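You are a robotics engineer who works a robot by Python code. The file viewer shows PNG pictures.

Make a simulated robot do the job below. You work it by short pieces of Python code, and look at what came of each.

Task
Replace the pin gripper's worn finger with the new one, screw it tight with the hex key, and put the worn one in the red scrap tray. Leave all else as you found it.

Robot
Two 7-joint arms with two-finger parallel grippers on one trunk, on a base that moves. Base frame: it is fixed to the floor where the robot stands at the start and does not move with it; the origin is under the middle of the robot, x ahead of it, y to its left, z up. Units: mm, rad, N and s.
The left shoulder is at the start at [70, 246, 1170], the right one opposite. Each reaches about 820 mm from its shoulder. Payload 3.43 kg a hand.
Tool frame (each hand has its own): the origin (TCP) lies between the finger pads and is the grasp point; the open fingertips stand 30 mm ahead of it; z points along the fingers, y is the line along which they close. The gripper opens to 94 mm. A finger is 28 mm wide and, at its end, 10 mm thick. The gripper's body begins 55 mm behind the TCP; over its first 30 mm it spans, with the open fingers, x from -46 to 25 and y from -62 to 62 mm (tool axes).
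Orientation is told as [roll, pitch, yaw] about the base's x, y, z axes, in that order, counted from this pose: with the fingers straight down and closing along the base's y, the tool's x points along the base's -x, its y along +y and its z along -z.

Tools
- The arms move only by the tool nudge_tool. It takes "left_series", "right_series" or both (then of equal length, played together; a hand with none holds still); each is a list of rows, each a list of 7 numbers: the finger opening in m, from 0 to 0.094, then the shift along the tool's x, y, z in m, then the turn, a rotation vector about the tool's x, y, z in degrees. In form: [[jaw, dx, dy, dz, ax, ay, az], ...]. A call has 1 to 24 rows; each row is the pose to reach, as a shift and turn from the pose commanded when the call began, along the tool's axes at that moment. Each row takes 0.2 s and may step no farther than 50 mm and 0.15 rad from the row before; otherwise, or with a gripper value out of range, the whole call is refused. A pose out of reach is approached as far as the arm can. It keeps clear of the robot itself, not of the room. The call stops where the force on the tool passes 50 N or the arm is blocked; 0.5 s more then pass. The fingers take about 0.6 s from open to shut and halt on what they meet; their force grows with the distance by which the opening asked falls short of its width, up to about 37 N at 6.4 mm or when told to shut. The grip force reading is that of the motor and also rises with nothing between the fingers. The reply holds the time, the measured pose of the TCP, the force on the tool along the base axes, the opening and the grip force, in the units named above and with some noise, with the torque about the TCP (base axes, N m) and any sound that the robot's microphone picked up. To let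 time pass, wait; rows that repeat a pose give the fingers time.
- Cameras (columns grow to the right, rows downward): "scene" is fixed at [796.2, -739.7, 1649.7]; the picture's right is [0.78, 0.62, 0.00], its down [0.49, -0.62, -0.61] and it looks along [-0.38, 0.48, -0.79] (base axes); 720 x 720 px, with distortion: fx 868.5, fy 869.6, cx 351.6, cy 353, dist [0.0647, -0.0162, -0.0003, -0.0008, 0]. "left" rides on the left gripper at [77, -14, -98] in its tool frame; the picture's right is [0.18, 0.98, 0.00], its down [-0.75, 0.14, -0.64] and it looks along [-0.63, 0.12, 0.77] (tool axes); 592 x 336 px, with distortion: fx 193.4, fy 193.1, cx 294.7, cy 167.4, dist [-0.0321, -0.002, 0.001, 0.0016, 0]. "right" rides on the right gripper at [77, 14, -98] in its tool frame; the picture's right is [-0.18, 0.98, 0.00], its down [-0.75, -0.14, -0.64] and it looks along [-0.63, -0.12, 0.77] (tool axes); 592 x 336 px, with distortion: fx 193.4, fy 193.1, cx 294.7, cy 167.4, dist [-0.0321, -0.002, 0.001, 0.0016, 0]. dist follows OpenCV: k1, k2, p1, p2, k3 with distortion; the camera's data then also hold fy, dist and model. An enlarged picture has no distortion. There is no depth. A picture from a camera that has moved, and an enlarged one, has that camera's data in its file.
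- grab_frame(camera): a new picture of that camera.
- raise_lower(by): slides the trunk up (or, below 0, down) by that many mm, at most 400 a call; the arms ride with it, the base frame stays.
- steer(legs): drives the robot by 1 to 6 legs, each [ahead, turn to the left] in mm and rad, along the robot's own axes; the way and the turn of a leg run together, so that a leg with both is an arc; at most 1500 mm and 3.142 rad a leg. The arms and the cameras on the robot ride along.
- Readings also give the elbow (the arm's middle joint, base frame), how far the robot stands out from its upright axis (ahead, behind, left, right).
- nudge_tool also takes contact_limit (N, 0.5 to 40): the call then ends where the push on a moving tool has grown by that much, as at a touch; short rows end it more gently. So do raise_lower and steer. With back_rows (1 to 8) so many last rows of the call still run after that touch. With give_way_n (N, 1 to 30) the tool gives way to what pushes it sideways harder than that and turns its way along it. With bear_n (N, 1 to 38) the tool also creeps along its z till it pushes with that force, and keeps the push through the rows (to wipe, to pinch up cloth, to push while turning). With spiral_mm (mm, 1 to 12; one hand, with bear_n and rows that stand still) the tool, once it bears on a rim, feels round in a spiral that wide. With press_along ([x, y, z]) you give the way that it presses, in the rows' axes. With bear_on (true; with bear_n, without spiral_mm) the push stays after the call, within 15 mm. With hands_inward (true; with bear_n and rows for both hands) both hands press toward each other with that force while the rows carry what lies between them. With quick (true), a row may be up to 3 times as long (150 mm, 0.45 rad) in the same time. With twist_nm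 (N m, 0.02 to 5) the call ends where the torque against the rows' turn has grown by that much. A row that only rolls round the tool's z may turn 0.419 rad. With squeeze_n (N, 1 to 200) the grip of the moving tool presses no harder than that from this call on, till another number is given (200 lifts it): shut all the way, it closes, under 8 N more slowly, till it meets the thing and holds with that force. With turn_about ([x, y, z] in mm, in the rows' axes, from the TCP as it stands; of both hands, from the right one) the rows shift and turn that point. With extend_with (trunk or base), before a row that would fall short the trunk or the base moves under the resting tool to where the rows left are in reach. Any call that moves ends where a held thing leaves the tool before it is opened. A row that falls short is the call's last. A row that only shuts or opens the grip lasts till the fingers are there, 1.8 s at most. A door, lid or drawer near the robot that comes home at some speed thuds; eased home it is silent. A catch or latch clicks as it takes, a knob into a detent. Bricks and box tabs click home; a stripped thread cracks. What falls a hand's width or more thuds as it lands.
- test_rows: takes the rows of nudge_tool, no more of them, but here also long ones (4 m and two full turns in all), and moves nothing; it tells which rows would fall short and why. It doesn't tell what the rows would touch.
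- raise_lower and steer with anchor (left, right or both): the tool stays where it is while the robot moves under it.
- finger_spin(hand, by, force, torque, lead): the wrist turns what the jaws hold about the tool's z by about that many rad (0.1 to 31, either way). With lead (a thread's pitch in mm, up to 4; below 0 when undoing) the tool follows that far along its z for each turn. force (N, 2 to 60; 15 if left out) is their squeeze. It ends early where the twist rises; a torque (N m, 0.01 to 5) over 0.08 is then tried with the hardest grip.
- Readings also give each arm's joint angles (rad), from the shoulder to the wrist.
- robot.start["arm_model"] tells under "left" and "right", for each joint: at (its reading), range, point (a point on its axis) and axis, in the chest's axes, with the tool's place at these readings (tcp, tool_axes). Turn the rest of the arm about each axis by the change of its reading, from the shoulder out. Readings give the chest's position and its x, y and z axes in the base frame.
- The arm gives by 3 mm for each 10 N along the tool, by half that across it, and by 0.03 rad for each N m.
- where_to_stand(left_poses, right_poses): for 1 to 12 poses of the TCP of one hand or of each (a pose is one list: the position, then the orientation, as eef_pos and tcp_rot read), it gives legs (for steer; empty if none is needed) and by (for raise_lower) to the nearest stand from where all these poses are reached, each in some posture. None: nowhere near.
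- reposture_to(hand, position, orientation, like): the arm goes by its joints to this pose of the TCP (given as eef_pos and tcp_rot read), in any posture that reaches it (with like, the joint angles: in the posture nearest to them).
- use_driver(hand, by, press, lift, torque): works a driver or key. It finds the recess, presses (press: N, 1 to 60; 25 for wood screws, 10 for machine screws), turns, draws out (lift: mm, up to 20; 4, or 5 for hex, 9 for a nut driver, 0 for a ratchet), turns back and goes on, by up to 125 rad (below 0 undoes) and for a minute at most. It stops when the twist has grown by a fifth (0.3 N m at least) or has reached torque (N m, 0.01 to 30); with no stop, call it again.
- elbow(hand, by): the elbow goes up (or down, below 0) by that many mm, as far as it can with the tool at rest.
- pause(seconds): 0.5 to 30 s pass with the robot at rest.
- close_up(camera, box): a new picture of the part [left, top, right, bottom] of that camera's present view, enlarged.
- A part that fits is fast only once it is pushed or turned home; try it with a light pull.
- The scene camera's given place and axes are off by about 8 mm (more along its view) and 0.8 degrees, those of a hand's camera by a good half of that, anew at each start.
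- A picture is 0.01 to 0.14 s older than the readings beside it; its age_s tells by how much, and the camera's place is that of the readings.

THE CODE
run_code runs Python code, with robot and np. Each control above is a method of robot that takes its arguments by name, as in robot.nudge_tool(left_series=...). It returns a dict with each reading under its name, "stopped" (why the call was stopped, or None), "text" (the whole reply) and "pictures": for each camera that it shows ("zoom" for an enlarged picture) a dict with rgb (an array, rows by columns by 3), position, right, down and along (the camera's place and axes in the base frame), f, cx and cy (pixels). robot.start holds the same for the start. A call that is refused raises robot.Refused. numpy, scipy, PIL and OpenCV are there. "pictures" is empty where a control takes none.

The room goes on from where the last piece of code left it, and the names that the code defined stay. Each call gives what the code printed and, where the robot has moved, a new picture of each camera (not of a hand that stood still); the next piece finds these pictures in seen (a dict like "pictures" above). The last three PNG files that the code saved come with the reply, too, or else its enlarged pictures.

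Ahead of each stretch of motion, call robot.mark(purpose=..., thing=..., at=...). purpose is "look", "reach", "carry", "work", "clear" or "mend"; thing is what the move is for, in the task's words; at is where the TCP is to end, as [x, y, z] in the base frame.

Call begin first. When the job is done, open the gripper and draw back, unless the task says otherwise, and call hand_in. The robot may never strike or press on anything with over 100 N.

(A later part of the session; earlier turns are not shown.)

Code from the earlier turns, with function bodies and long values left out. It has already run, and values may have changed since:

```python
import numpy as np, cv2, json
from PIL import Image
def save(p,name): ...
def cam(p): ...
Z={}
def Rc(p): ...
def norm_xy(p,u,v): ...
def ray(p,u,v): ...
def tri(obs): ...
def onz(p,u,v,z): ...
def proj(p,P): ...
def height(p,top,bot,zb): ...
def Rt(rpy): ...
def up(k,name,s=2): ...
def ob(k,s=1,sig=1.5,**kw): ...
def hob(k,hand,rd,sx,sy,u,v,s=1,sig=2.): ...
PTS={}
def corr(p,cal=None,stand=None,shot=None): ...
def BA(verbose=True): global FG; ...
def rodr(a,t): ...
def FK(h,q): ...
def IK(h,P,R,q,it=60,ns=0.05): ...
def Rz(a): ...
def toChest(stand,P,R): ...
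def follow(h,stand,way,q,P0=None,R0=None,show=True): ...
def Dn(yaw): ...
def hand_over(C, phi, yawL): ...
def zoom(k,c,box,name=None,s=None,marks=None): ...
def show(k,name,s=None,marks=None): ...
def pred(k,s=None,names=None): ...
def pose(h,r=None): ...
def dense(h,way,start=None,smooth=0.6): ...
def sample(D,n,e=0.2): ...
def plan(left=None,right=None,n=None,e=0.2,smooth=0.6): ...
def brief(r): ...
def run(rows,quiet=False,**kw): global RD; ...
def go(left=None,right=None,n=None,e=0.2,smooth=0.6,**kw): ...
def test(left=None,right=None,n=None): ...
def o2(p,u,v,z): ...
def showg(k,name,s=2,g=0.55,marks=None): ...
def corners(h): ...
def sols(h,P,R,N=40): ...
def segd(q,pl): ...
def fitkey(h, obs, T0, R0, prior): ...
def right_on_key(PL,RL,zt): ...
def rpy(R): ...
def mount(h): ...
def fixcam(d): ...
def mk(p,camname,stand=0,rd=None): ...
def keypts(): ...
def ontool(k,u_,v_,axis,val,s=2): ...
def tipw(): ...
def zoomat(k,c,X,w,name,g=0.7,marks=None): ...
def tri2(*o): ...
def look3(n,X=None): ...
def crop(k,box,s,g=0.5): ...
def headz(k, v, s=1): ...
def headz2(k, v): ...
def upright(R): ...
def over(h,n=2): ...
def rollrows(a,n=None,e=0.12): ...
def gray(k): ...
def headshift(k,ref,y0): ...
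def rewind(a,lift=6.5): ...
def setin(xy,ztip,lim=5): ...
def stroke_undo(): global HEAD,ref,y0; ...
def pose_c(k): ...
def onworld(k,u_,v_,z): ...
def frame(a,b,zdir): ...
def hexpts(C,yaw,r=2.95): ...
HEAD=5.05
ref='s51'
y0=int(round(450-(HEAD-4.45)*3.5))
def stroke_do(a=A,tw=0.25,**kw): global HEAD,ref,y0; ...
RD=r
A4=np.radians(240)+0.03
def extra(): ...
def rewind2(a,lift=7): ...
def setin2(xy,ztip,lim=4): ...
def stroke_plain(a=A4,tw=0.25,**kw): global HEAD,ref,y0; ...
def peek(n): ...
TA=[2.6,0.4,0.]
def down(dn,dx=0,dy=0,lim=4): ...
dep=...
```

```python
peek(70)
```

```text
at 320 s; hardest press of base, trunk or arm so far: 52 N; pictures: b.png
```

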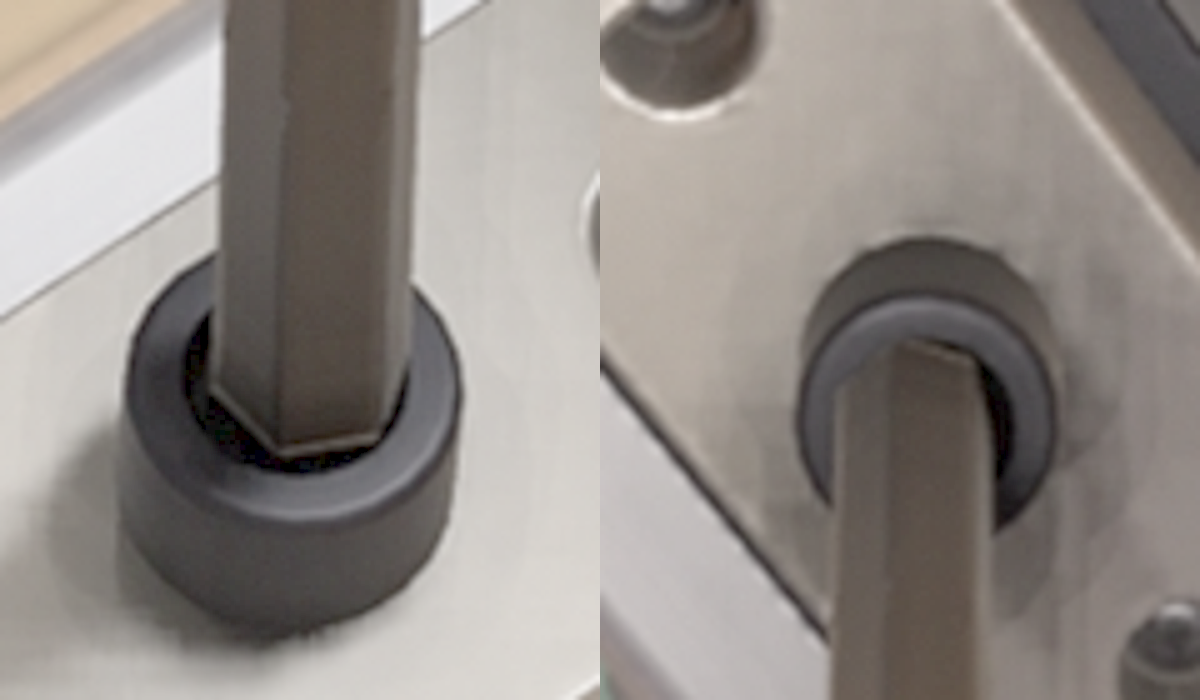

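```python
run(dict(right_series=[[0,-0.0005,0.0005,z_/1000,0,0,0] for z_ in (-0.5,1,2.5,3.8)]),quiet=True,contact_limit=7)
dep=HEAD-(tipw()-PTS['sw'])[2];print(dep,RD['right_force'],RD['stopped'])
if dep>2.2:
    stroke_plain(A4,tw=0.25)
    if not RD['stopped']:
        rewind2(-A4,8);dep=down(8.7,lim=6)
        if dep>2.2: stroke_plain(A4,tw=0.25,n=22)
print(HEAD)
zoom('s71','scene',[370,400,490,520])
Image.fromarray(np.hstack([crop('s3',(180,390,300,510),5),crop('s71',(180,390,300,510),5)])).save('b.png')
```

```text
3.397616751764122 [0.3, 0.8, 2.6] None
stroke: yaw -2.319 -> [0.008, 0.002, -0.254] tip [ 0.1 -0.2 -3.4] F [-1.0, 1.1, 1.3] [0.09, 0.18, 0.0] w 4.3 rise [-0.64  0.    0.99] [2.445, -0.045, 1.014, 1.522, -0.166, -1.457, 1.524] ["right joints allow a turn about the tool's z of: [1.571, -5.585]"]
 rewound [0.001, 0.004, -2.312] [1.593, 0.061, 1.913, 1.539, -0.607, -2.463, -1.801] ["right joints allow a turn about the tool's z of: [5.76, -1.396]"]
 in [ 0.1 -1.5  0.7] depth -0.3 F [0.6, 0.0, 0.6] [0.0, -0.04, 0.0] stopped in row 4 (right hand): the force on the tool changed by as much as was asked; the commanded pose now lies on the row's line, as far along as the tool got
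0.40714285714285736
at 329 s; hardest press of base, trunk or arm so far: 52 N; pictures: scene, b.png
```

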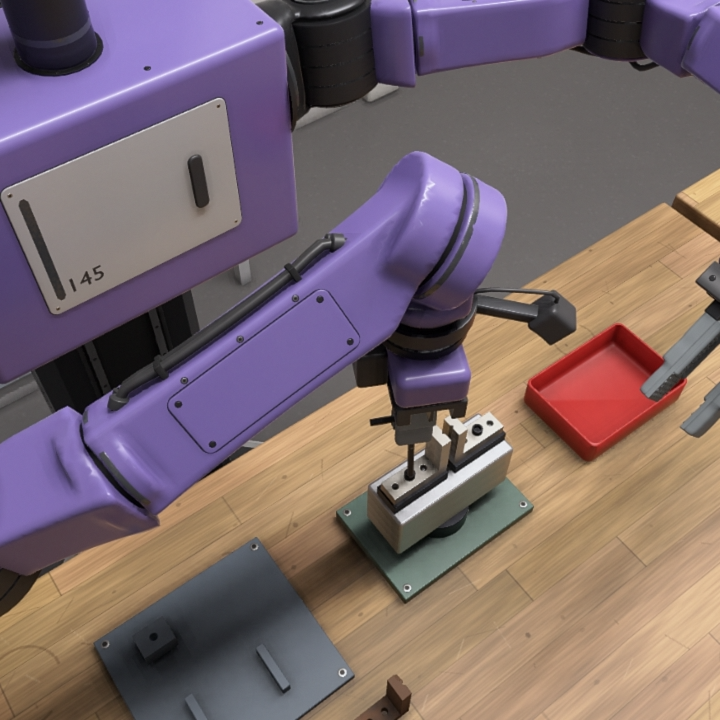

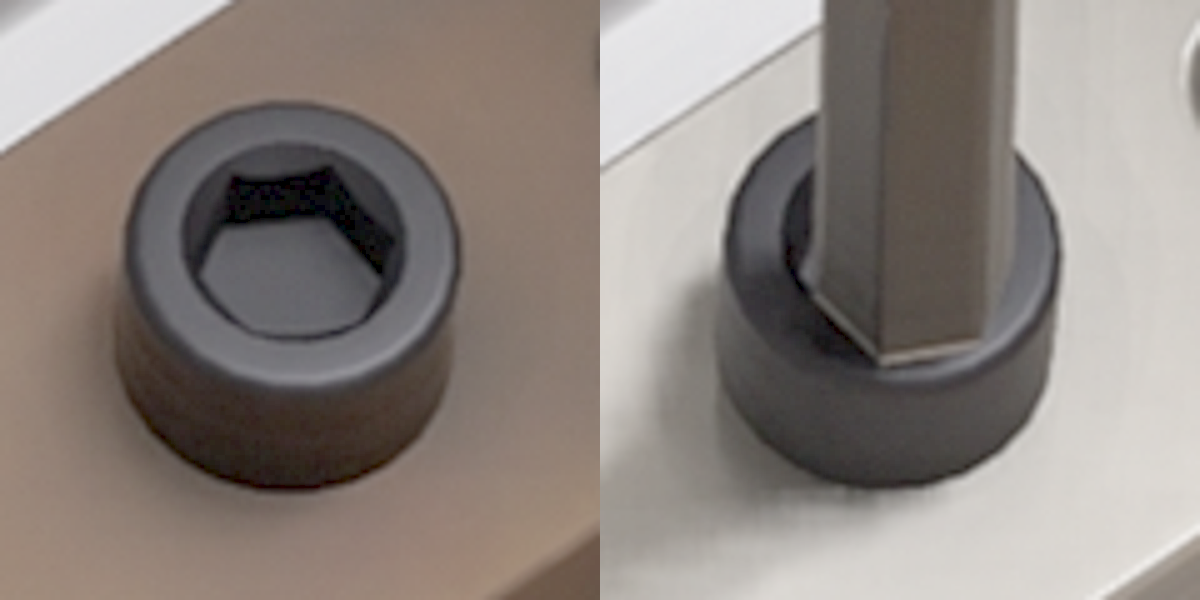

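```python
peek(72);zoomat('l72','left',PTS['sw']+[0,0,10],98,'c.png')
cs=corr(Z['s71']);zt=PTS['sw'][2]+0.4
o=onz(cs,180+293/5,390+239/5,zt)-onz(cs,180+310/5,390+285/5,zt);PR,RR=pose('right');print(o,RR.T@o)
```

```text
[-1.25  0.92 -0.  ] [-0.18 -1.54 -0.01]
at 329 s; hardest press of base, trunk or arm so far: 52 N; pictures: b.png, c.png
```

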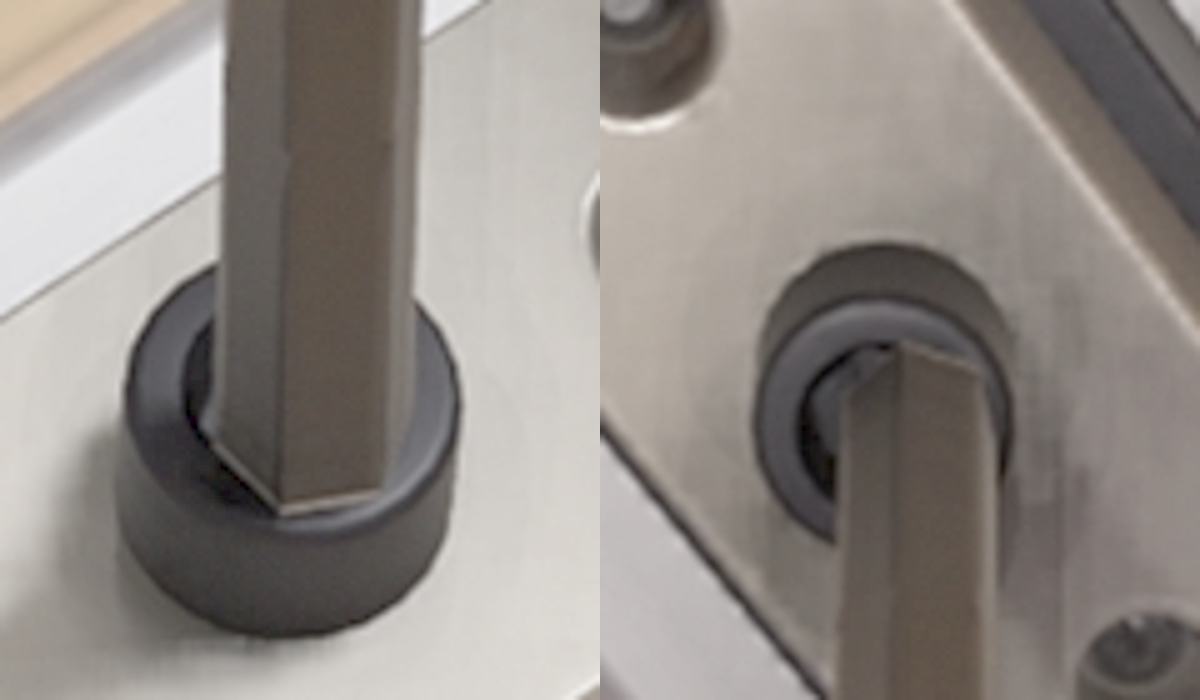

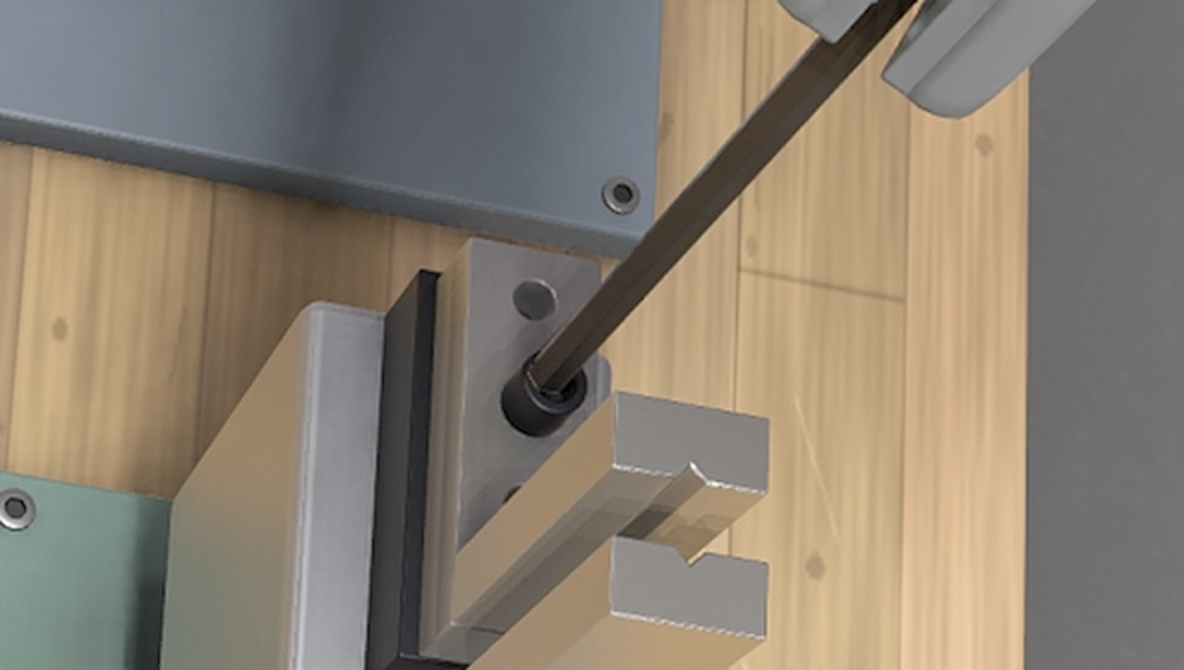

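```python
run(dict(right_series=[[0,-0.0003,-0.0012,z_/1000,0,0,0] for z_ in (-0.5,1,2.7,4.2)]),quiet=True,contact_limit=7)
dep=HEAD-(tipw()-PTS['sw'])[2];print(dep,RD['right_force'],RD['stopped'])
if dep>2.2: stroke_plain(3.4,tw=0.25,n=24,e=0.05)
else: peek(73)
```

```text
2.639713134215767 [0.0, -0.2, 1.4] None
stroke: yaw -2.316 -> [0.002, -0.004, 0.568] tip [-0.8 -0.1 -4.6] F [1.4, 0.8, 0.1] [0.06, -0.18, 0.21] w 4.3 rise [-0.21  0.    0.99] [2.269, 0.037, 1.196, 1.529, -0.363, -1.59, 0.901] ["right joints allow a turn about the tool's z of: [2.443, -4.887]", 'stopped in row 24 (right hand): the torque grew by the amount asked; the commanded pose is now the measured one']
at 338 s; hardest press of base, trunk or arm so far: 52 N; pictures: scene, right, b.png
```

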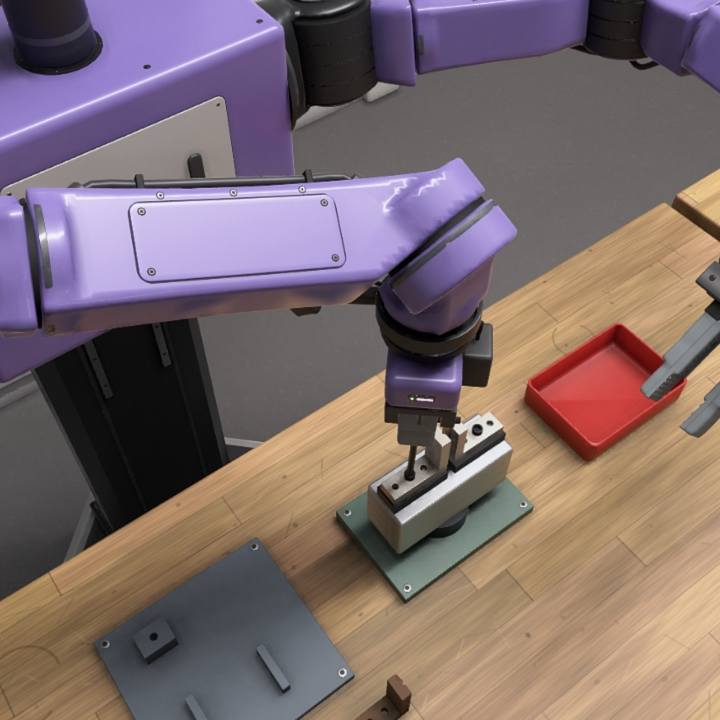

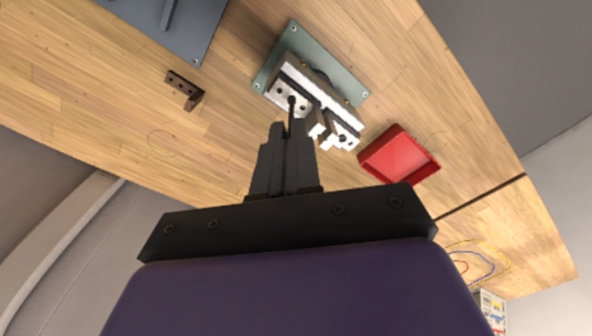

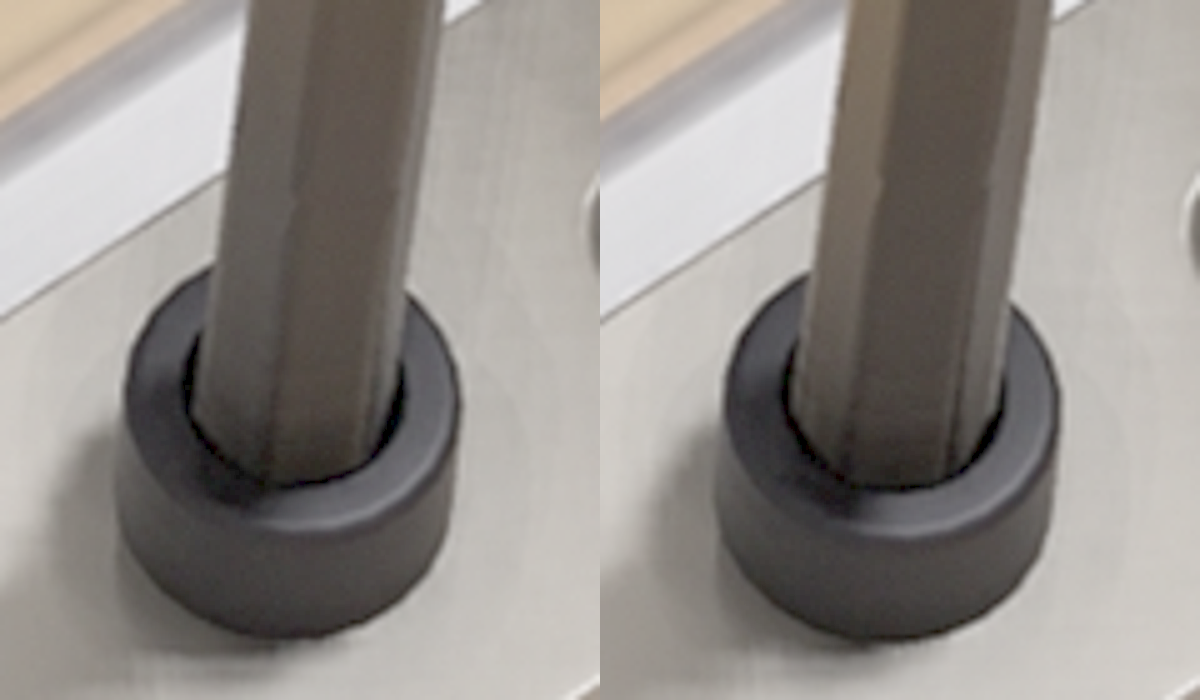

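```python
def tighten(a,tw,step=0.04):
    n=int(np.ceil(a/step));rows=[[0,0,0,0,0,0,float(np.degrees(a*(i+1)/n))] for i in range(n)]
    run(dict(right_series=rows),twist_nm=tw,turn_about=TA,quiet=True)
    print('yaw',RD['right_tcp_rot'],'T',RD['right_torque'],'F',RD['right_force'],'w',RD['right_grip_width'],RD['right_grip_force'],'q2',RD['right_joint angles'][1],extra())
tighten(0.3,0.25)
zoom('s74','scene',[370,400,490,520],'a.png');print(headshift('s74',ref,y0))
zoomat('l74','left',PTS['sw']+[0,0,45],170,'c.png')
```

```text
yaw [0.001, -0.003, 0.27] T [-0.07, -0.04, 0.27] F [-0.4, 0.3, 0.4] w 4.6 37.1 q2 0.005 ["right joints allow a turn about the tool's z of: [2.094, -5.061]"]
(np.float64(-0.0), np.float64(-0.03571428571428571), np.float32(0.99159))
at 340 s; hardest press of base, trunk or arm so far: 52 N; pictures: scene, right, a.png, c.png
```

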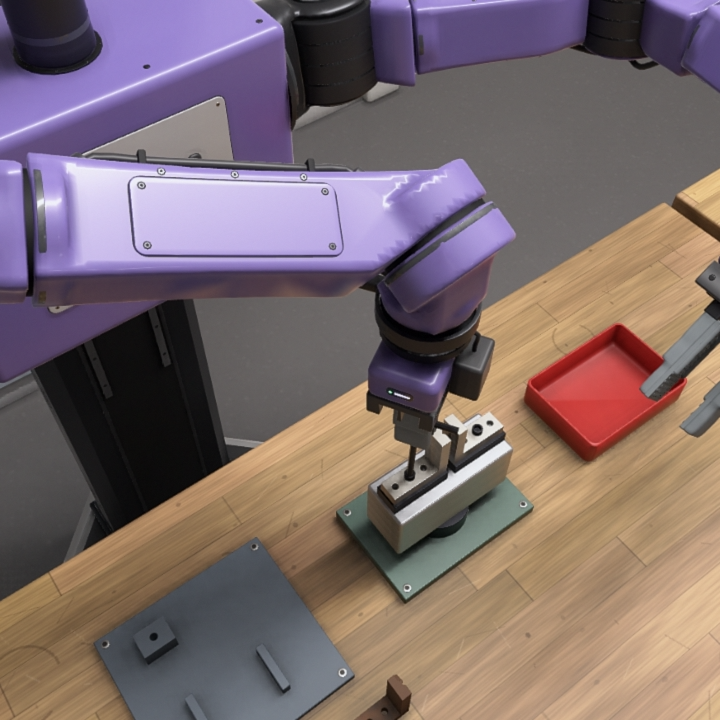

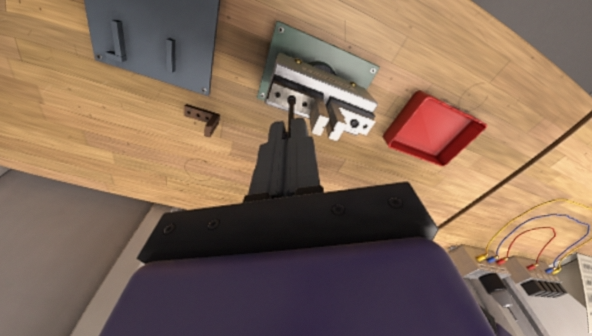

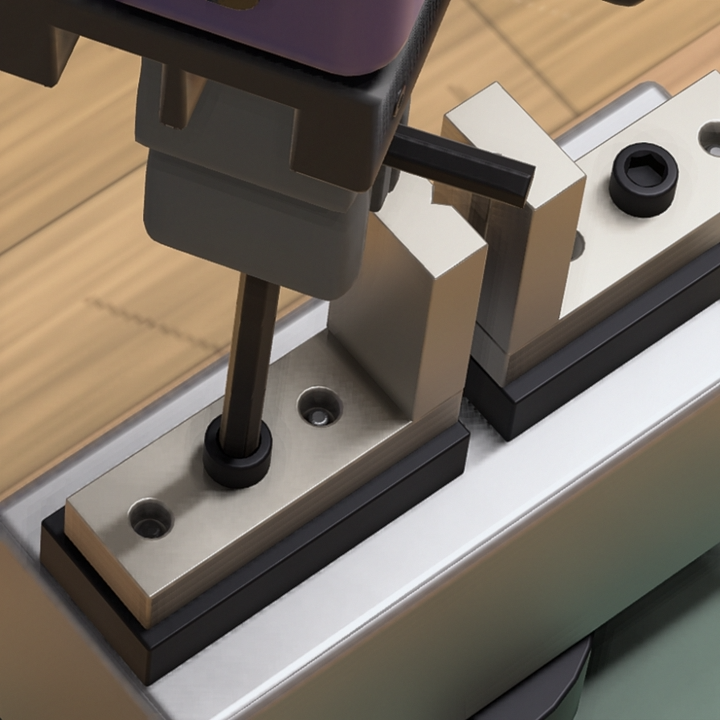

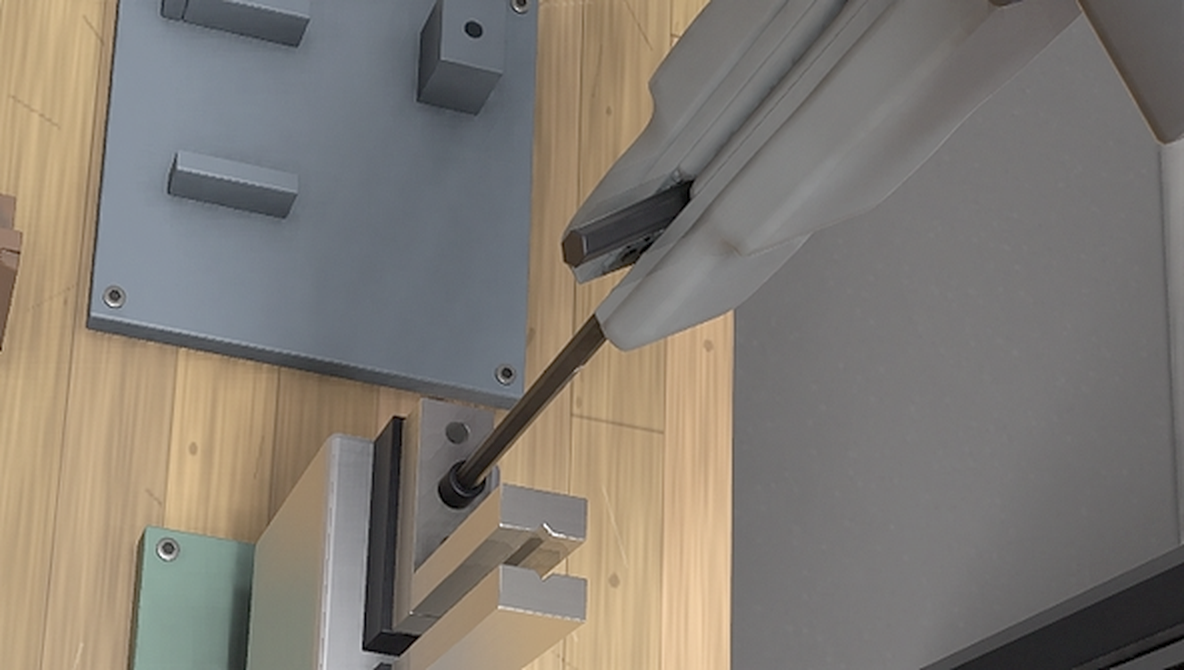

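```python
tighten(0.75,0.3,step=0.07)
zoom('s75','scene',[370,400,490,520],'a.png');print(headshift('s75',ref,y0))
```

```text
yaw [0.002, 0.0, -0.474] T [-0.03, 0.03, 0.44] F [-2.0, 2.7, 0.2] w 4.7 37.3 q2 -0.072 ["right joints allow a turn about the tool's z of: [1.396, -5.934]"]
(np.float64(-0.0), np.float64(0.03571428571428571), np.float32(0.99765754))
at 343 s; hardest press of base, trunk or arm so far: 52 N; pictures: scene, right, a.png
```

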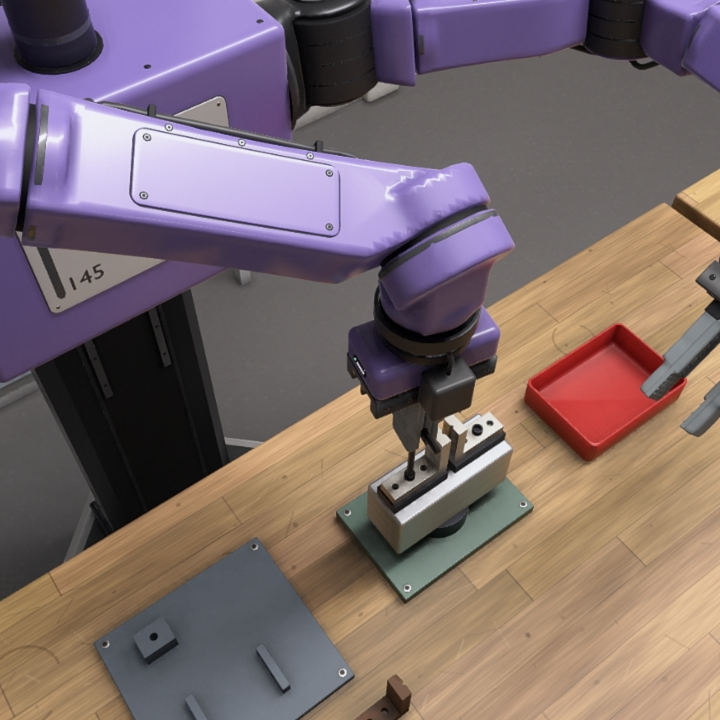

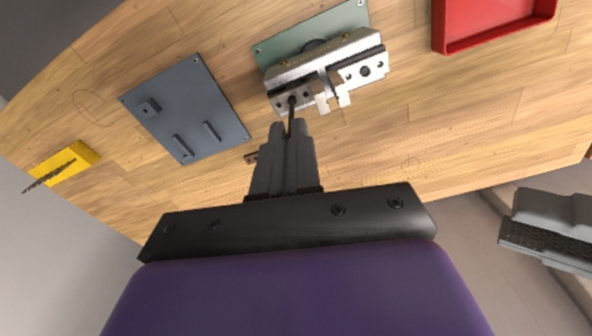

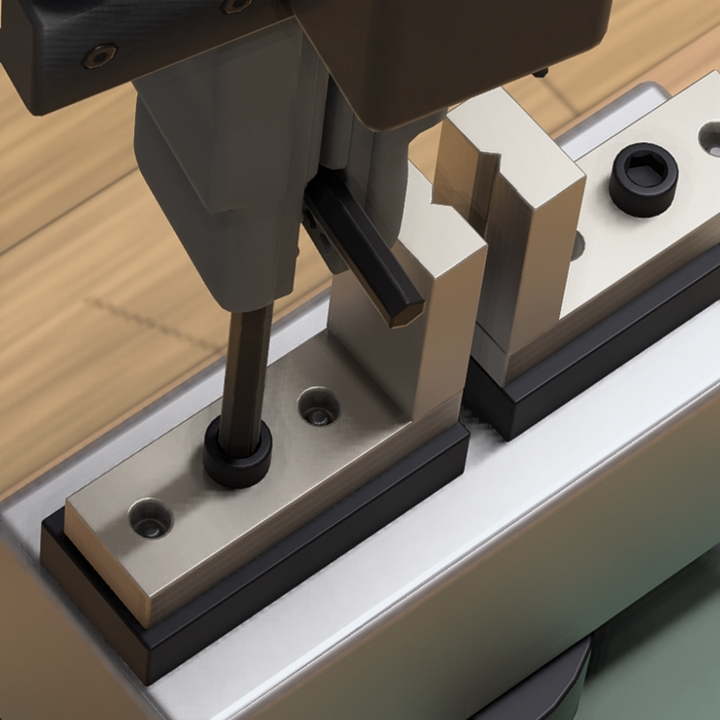

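```python
print(robot.test_rows(right_series=[[0,0,0,0,0,0,float(np.degrees(0.1*(i+1)))] for i in range(12)])['text'])
tighten(0.6,0.3,step=0.07);print(RD['right_joint angles'],RD['right_elbow'])
zoom('s76','scene',[370,400,490,520],'a.png');print(headshift('s76',ref,y0))
```

```text
every row is in reach
yaw [0.001, 0.005, -1.069] T [-0.07, 0.13, 0.57] F [-1.2, 3.2, 0.1] w 4.9 37.0 q2 -0.154 ["right joints allow a turn about the tool's z of: [0.873, -6.283]"]
[2.597, -0.154, 0.857, 1.539, 0.044, -1.354, 2.152] [367.3, -614.8, 1400.9]
(np.float64(-0.07142857142857142), np.float64(-0.10714285714285714), np.float32(0.971415))
at 345 s; hardest press of base, trunk or arm so far: 52 N; pictures: scene, right, a.png
```

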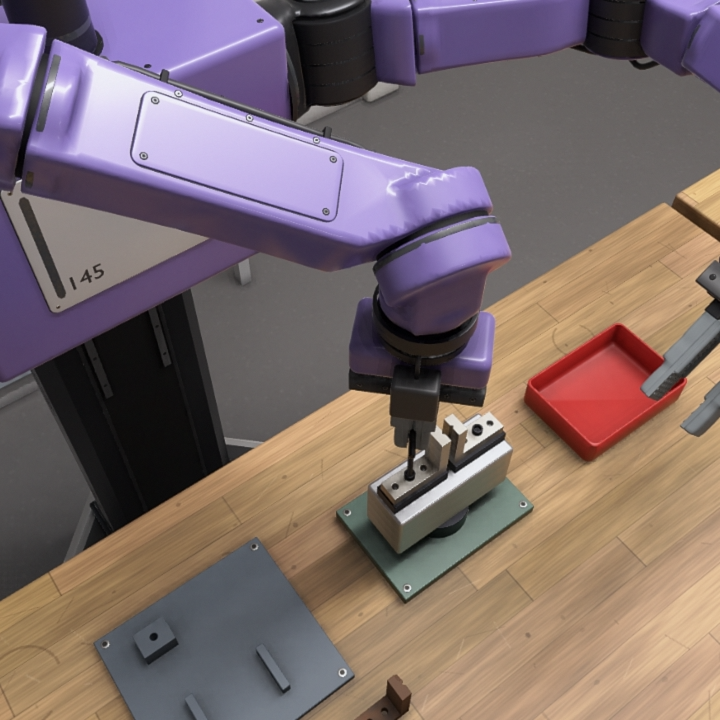

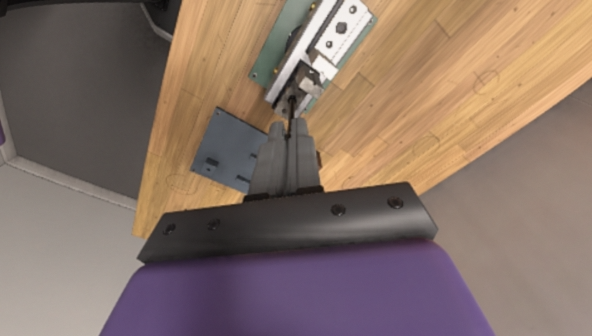

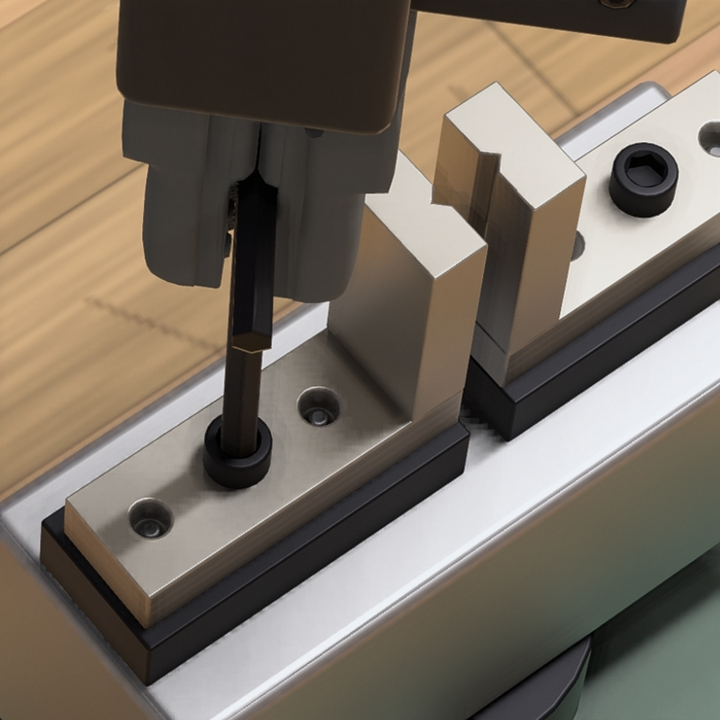

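```python
b=-np.degrees(0.06);a=np.pi+0.03
rows=[[0,0,0,0,0,0,b],[0,0,0,-0.003,0,0,b],[0,0,0,-0.008,0,0,b]]+[[0,0,0,-0.008,0,0,b-x[6]] for x in rollrows(a)['right_series']]
rows+=[[0,0,0,-0.0065,0,0,rows[-1][6]]]
run(dict(right_series=rows),turn_about=TA);print(tipw()-PTS['sw'])
peek(77);zoomat('l77','left',PTS['sw']+[0,0,10],98,'c.png')
```

```text
left [775.5, -284.1, 1129.1] [-0.006, 0.85, 1.268] F [0.2, 0.0, 0.1] T [0.0, 0.0, 0.03] w 28.8 0.1 q [1.752, 1.089, 1.567, 1.485, 1.915, 1.688, -1.714]
right [613.3, -412.2, 1104.0] [-0.002, -0.003, 2.15] F [0.1, -1.0, -0.5] T [-0.01, 0.01, 0.0] w 4.4 36.4 q [1.948, 0.106, 1.539, 1.531, -0.564, -1.941, -0.363]
t 348.3 chest [191.1, -378.4, 1169.6] stopped: None ["right joints allow a turn about the tool's z of: [4.014, -3.316]", 'hardest press of base, trunk or arm so far: 52 N', 'stops so far: 1']
[-0.93 -1.05  2.44]
at 348 s; hardest press of base, trunk or arm so far: 52 N; pictures: scene, right, b.png, c.png
```

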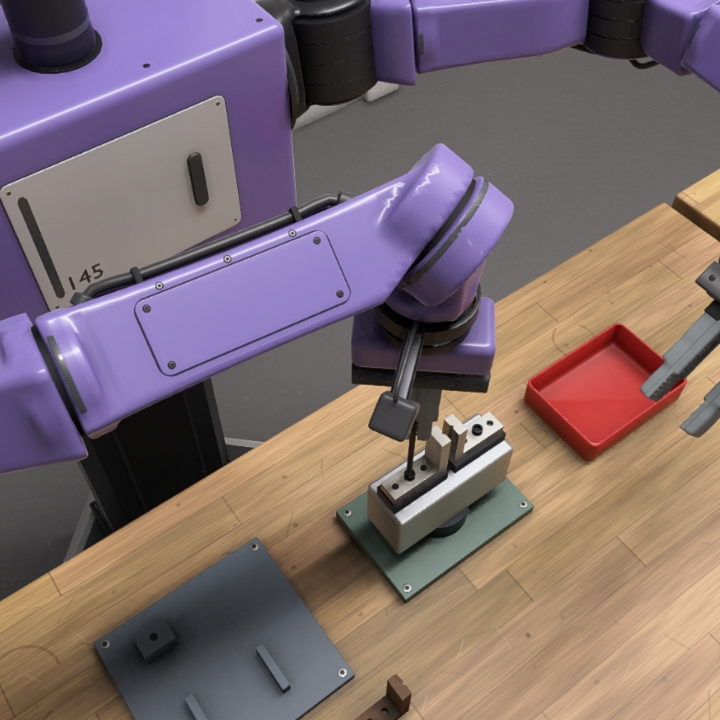

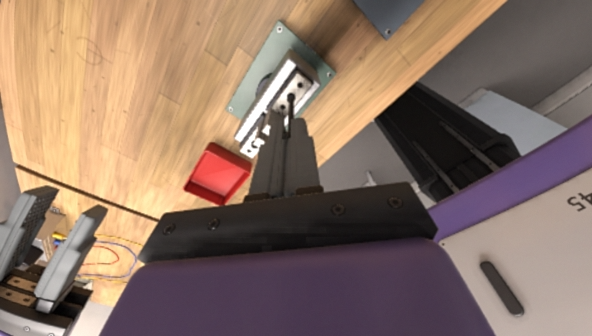

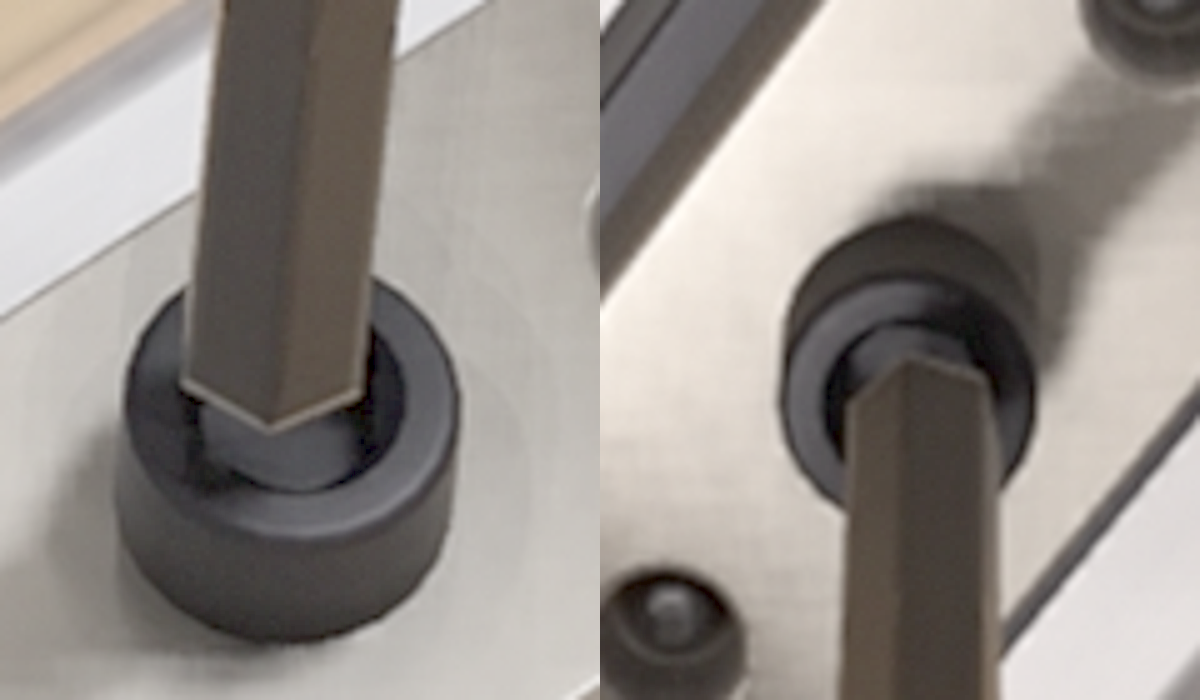

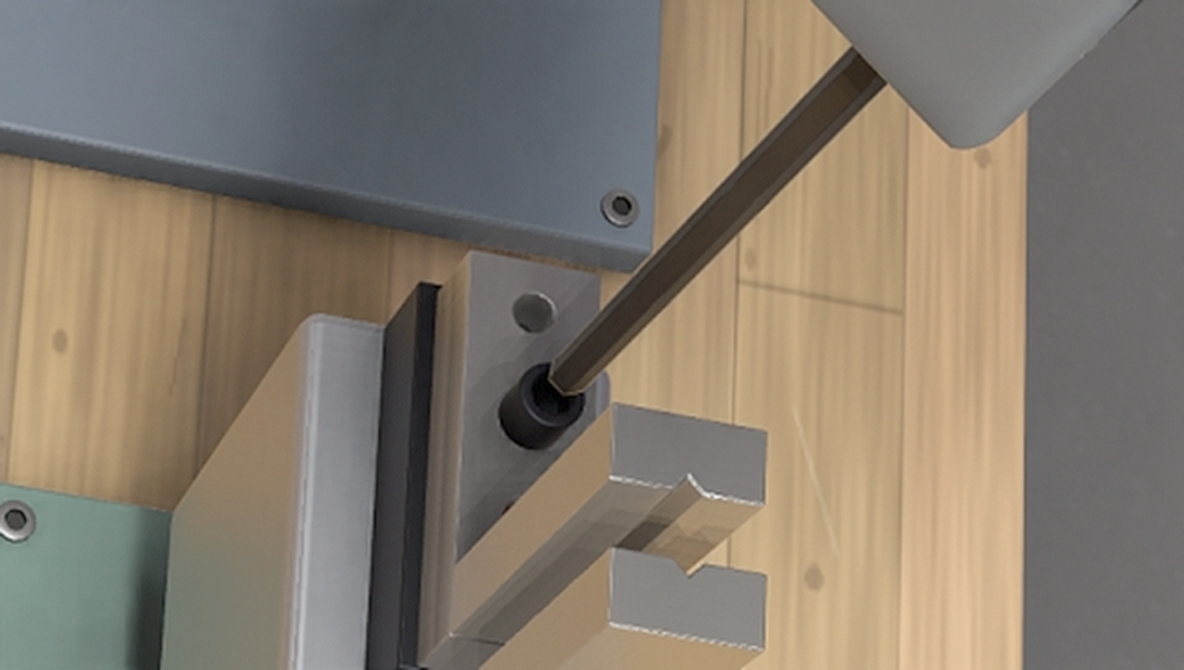

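```python
Tp=tri2(('r77',1,236+322/5,95+428/5),('s77',1,180+273/5,360+345/5),('l77',2,569,378));Hd=tri2(('r77',1,236+309/5,95+397/5),('s77',1,180+293/5,360+397/5),('l77',2,555,396));off=Hd[0]-Tp[0];print(off,Tp[1],Hd[1])
PR,RR=pose('right');d=RR.T@np.array([off[0],off[1],0]);print(d,RR.T@(Tp[0]-PR))
HEAD=0.0
dep=down(-off[2]+3.8,d[0],d[1],lim=6)
if dep>2.2:
    tighten(0.7,0.7,step=0.07)
peek(78)
```

```text
[ 0.41  0.49 -3.34] [0.43 0.47 0.23] [0.6  0.6  0.34]
[-0.18 -0.61  0.  ] [ 2.34  0.05 99.87]
 in [-1.1 -1.1 -1.4] depth 1.4 F [0.8, -0.9, 4.7] [0.0, -0.08, -0.03] None
at 349 s; hardest press of base, trunk or arm so far: 52 N; pictures: scene, right, b.png
```

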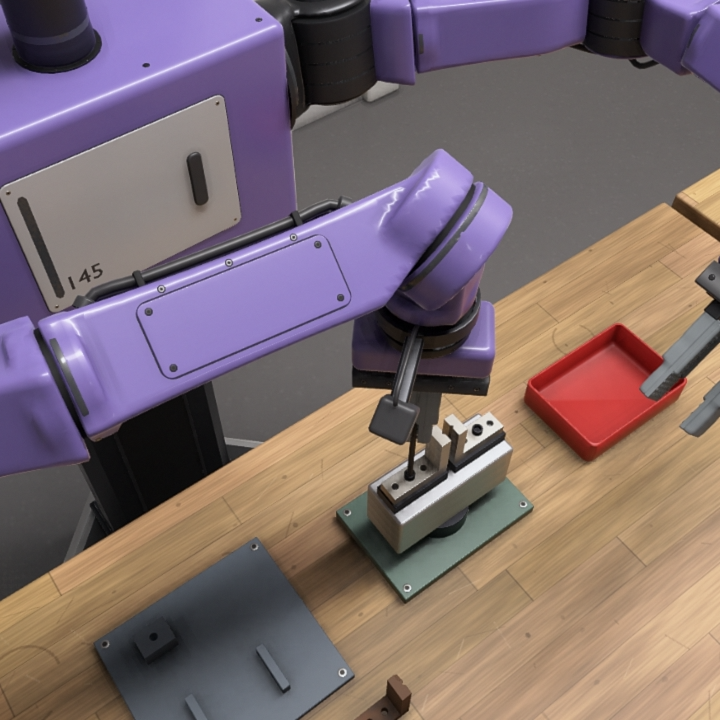

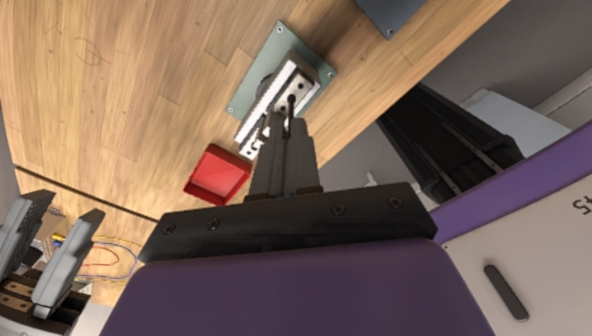

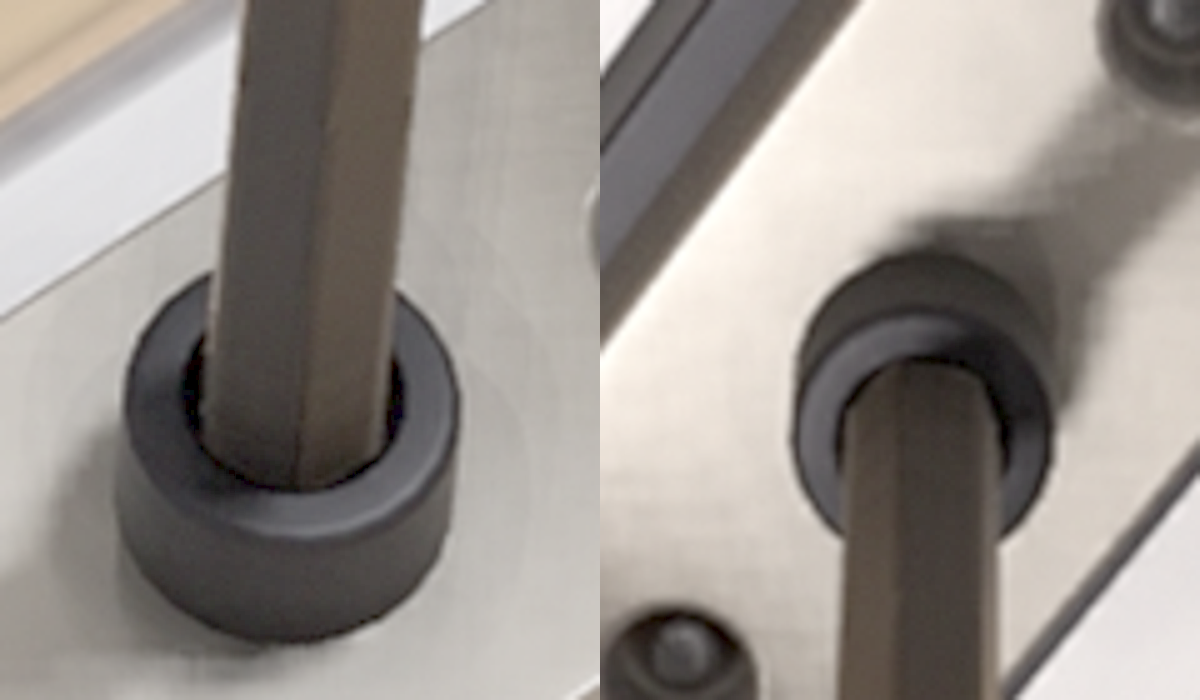

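```python
run(dict(right_series=[[0,0,0,z_/1000,0,0,a_] for z_,a_ in ((0.2,-2.5),(0.5,-5),(0.8,-5),(1.0,-2),(1.0,0))]),turn_about=TA,quiet=True)
t=tipw()-PTS['sw'];print(t,RD['right_force'],RD['right_torque'],RD['right_tcp_rot'])
```

```text
[ 0.97 -0.21 -3.25] [-0.1, -1.9, 3.5] [0.07, 0.03, 0.2] [-0.007, 0.0, 2.158]
at 351 s; hardest press of base, trunk or arm so far: 52 N; pictures: scene
```

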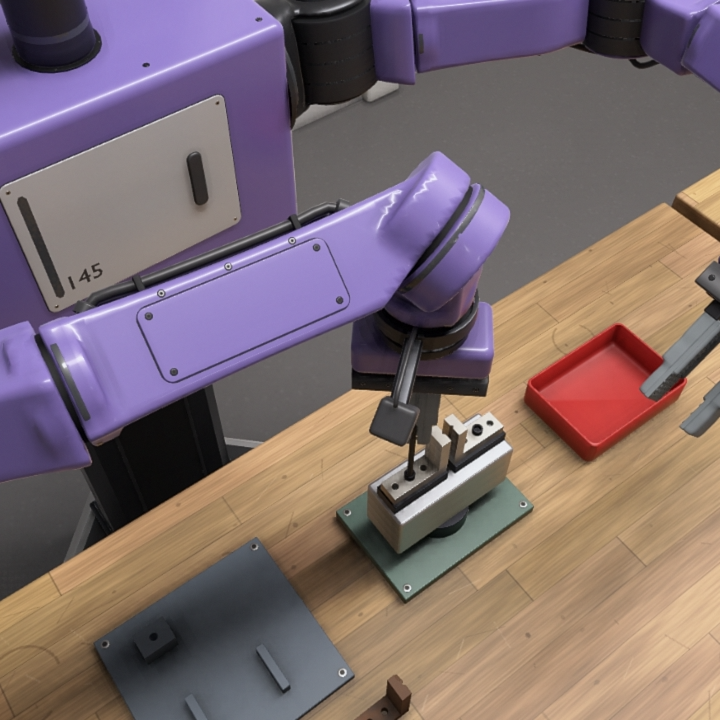

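```python
TA=[2.4,0.2,0.]
tighten(0.7,0.65,step=0.06)
print(tipw()-PTS['sw'])
zoom('s79','scene',[370,380,490,500],'a.png');zoomat('l79','left',PTS['sw']+[0,0,45],170,'c.png')
```

```text
yaw [-0.012, -0.005, 1.468] T [0.06, -0.27, 0.58] F [-1.3, -2.7, 2.7] w 9.8 37.1 q2 0.093 ["right joints allow a turn about the tool's z of: [3.316, -4.014]"]
[ 0.07 -1.39 -3.86]
at 355 s; hardest press of base, trunk or arm so far: 52 N; pictures: scene, right, a.png, c.png
```

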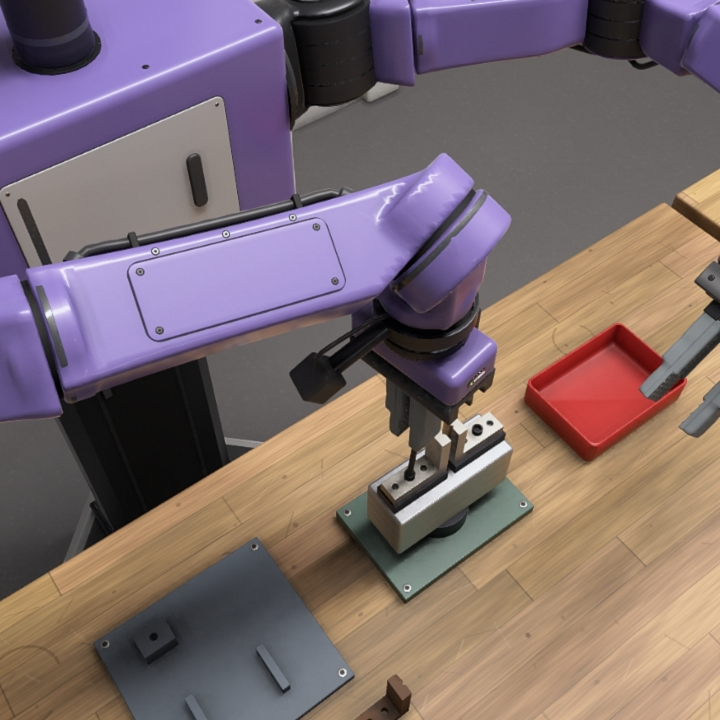

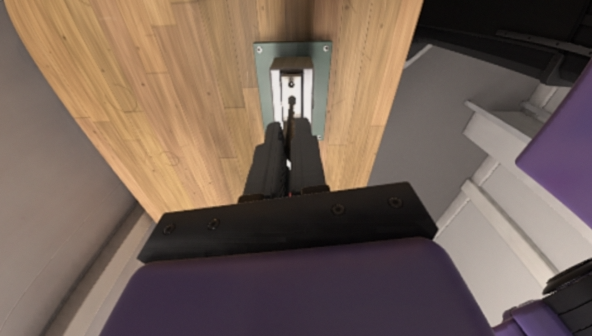

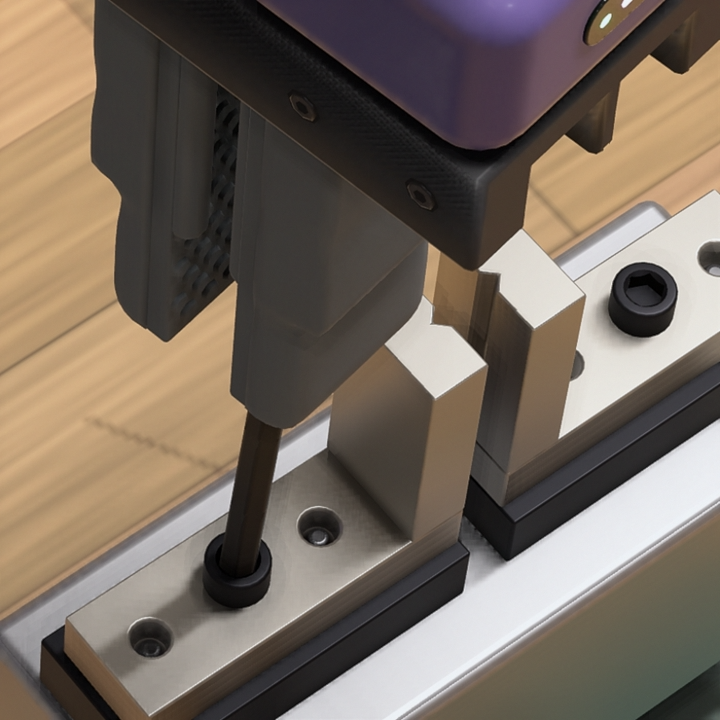

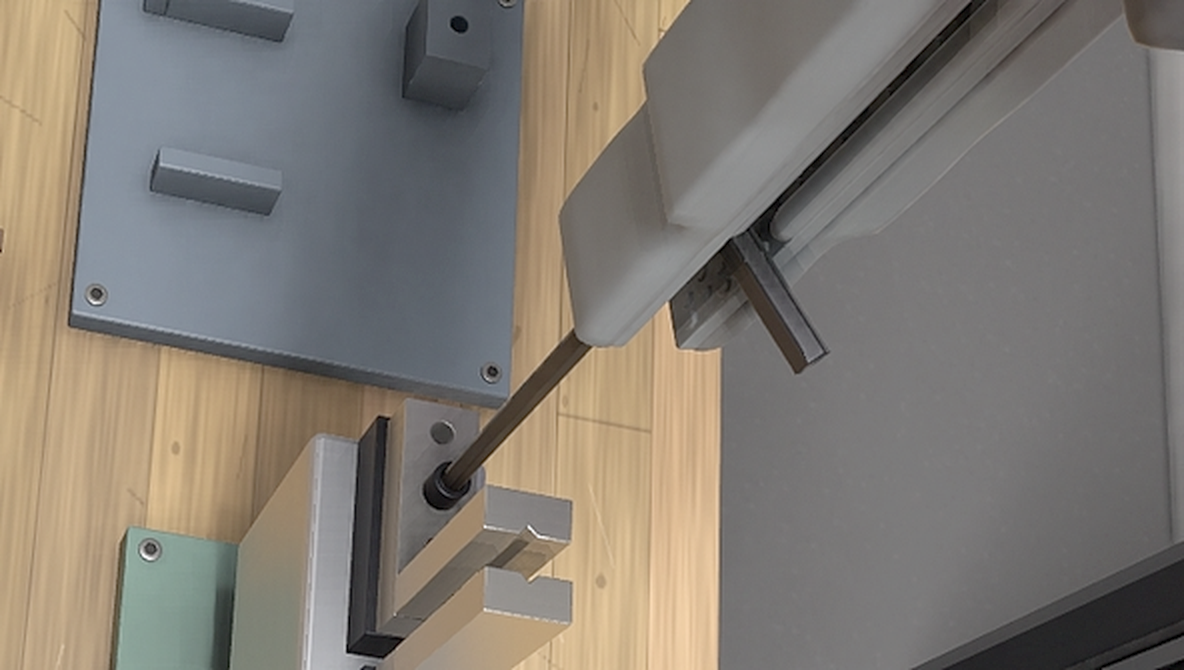

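```python
from scipy.ndimage import map_coordinates,gaussian_filter
def headfit(k,h0):
    # silhouette and inner rim of the head's top, as a function of its height
    p=corr(Z[k]);g=gaussian_filter(np.log(Z[k]['rgb'].astype(float).mean(2)+8),0.9);gy,gx=np.gradient(g)
    n=p['position']-PTS['sw'];a0=np.arctan2(n[1],n[0]);out=[]
    for r_,angs,sg in ((3.27,np.linspace(-0.9,0.9,50),1),(4.6,np.linspace(-0.5,0.9,50),0),(4.93,np.r_[np.linspace(1.75,2.3,25),-np.linspace(1.75,2.3,25)],1)):
        hs=h0+np.linspace(-0.7,0.7,141);sc=[]
        for h in hs:
            C=PTS['sw']+[0,0,h];q=proj(p,C+r_*np.c_[np.cos(a0+angs),np.sin(a0+angs),0*angs]);c=proj(p,C)[0];d=q-c;d/=np.linalg.norm(d,axis=1)[:,None]
            if sg: sc.append((map_coordinates(gx,q.T[::-1],order=3)*d[:,0]+map_coordinates(gy,q.T[::-1],order=3)*d[:,1]).mean())
            else: sc.append(map_coordinates(g,q.T[::-1],order=3).mean())
        out.append(hs[np.argmax(sc)])
    return np.array(out)
b0=headfit('s3',0);print(b0)
for k,h in (('s21',1.5),('s22',3.5),('s23',3.65),('s24',3.65),('s26',4.5),('s71',0.3),('s72',0.3),('s74',0),('s75',0),('s76',0),('s77',0),('s78',0)): print(k,np.round(headfit(k,h)-b0,3).tolist())
c3=corr(Z['s3']);V=[onz(c3,180+(a+.5)/5-.5,390+(b+.5)/5-.5,1000.5) for a,b in [(233,180),(329,166),(395,245)]]
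print('phi0',np.mod([np.degrees(np.arctan2(*(V[2]-V[0])[1::-1]))+30,np.degrees(np.arctan2(*(V[1]-V[0])[1::-1])),np.degrees(np.arctan2(*(V[2]-V[1])[1::-1]))],60))
```

```text
[ 0.14  0.7  -0.31]
s21 [1.42, 1.43, 1.51]
s22 [3.25, 3.24, 3.11]
s23 [3.73, 3.62, 3.64]
s24 [3.69, 3.65, 3.73]
s26 [4.59, 4.42, 4.31]
s71 [-0.47, 0.0, -0.08]
s72 [-0.47, 0.0, -0.08]
s74 [-0.07, -0.22, -0.39]
s75 [-0.13, -0.27, -0.39]
s76 [-0.12, -0.23, -0.39]
s77 [-0.23, -0.17, -0.39]
s78 [-0.13, -0.21, -0.39]
phi0 [42.99 47.27 42.65]
at 355 s; hardest press of base, trunk or arm so far: 52 N; pictures: none, as the robot has not moved
```

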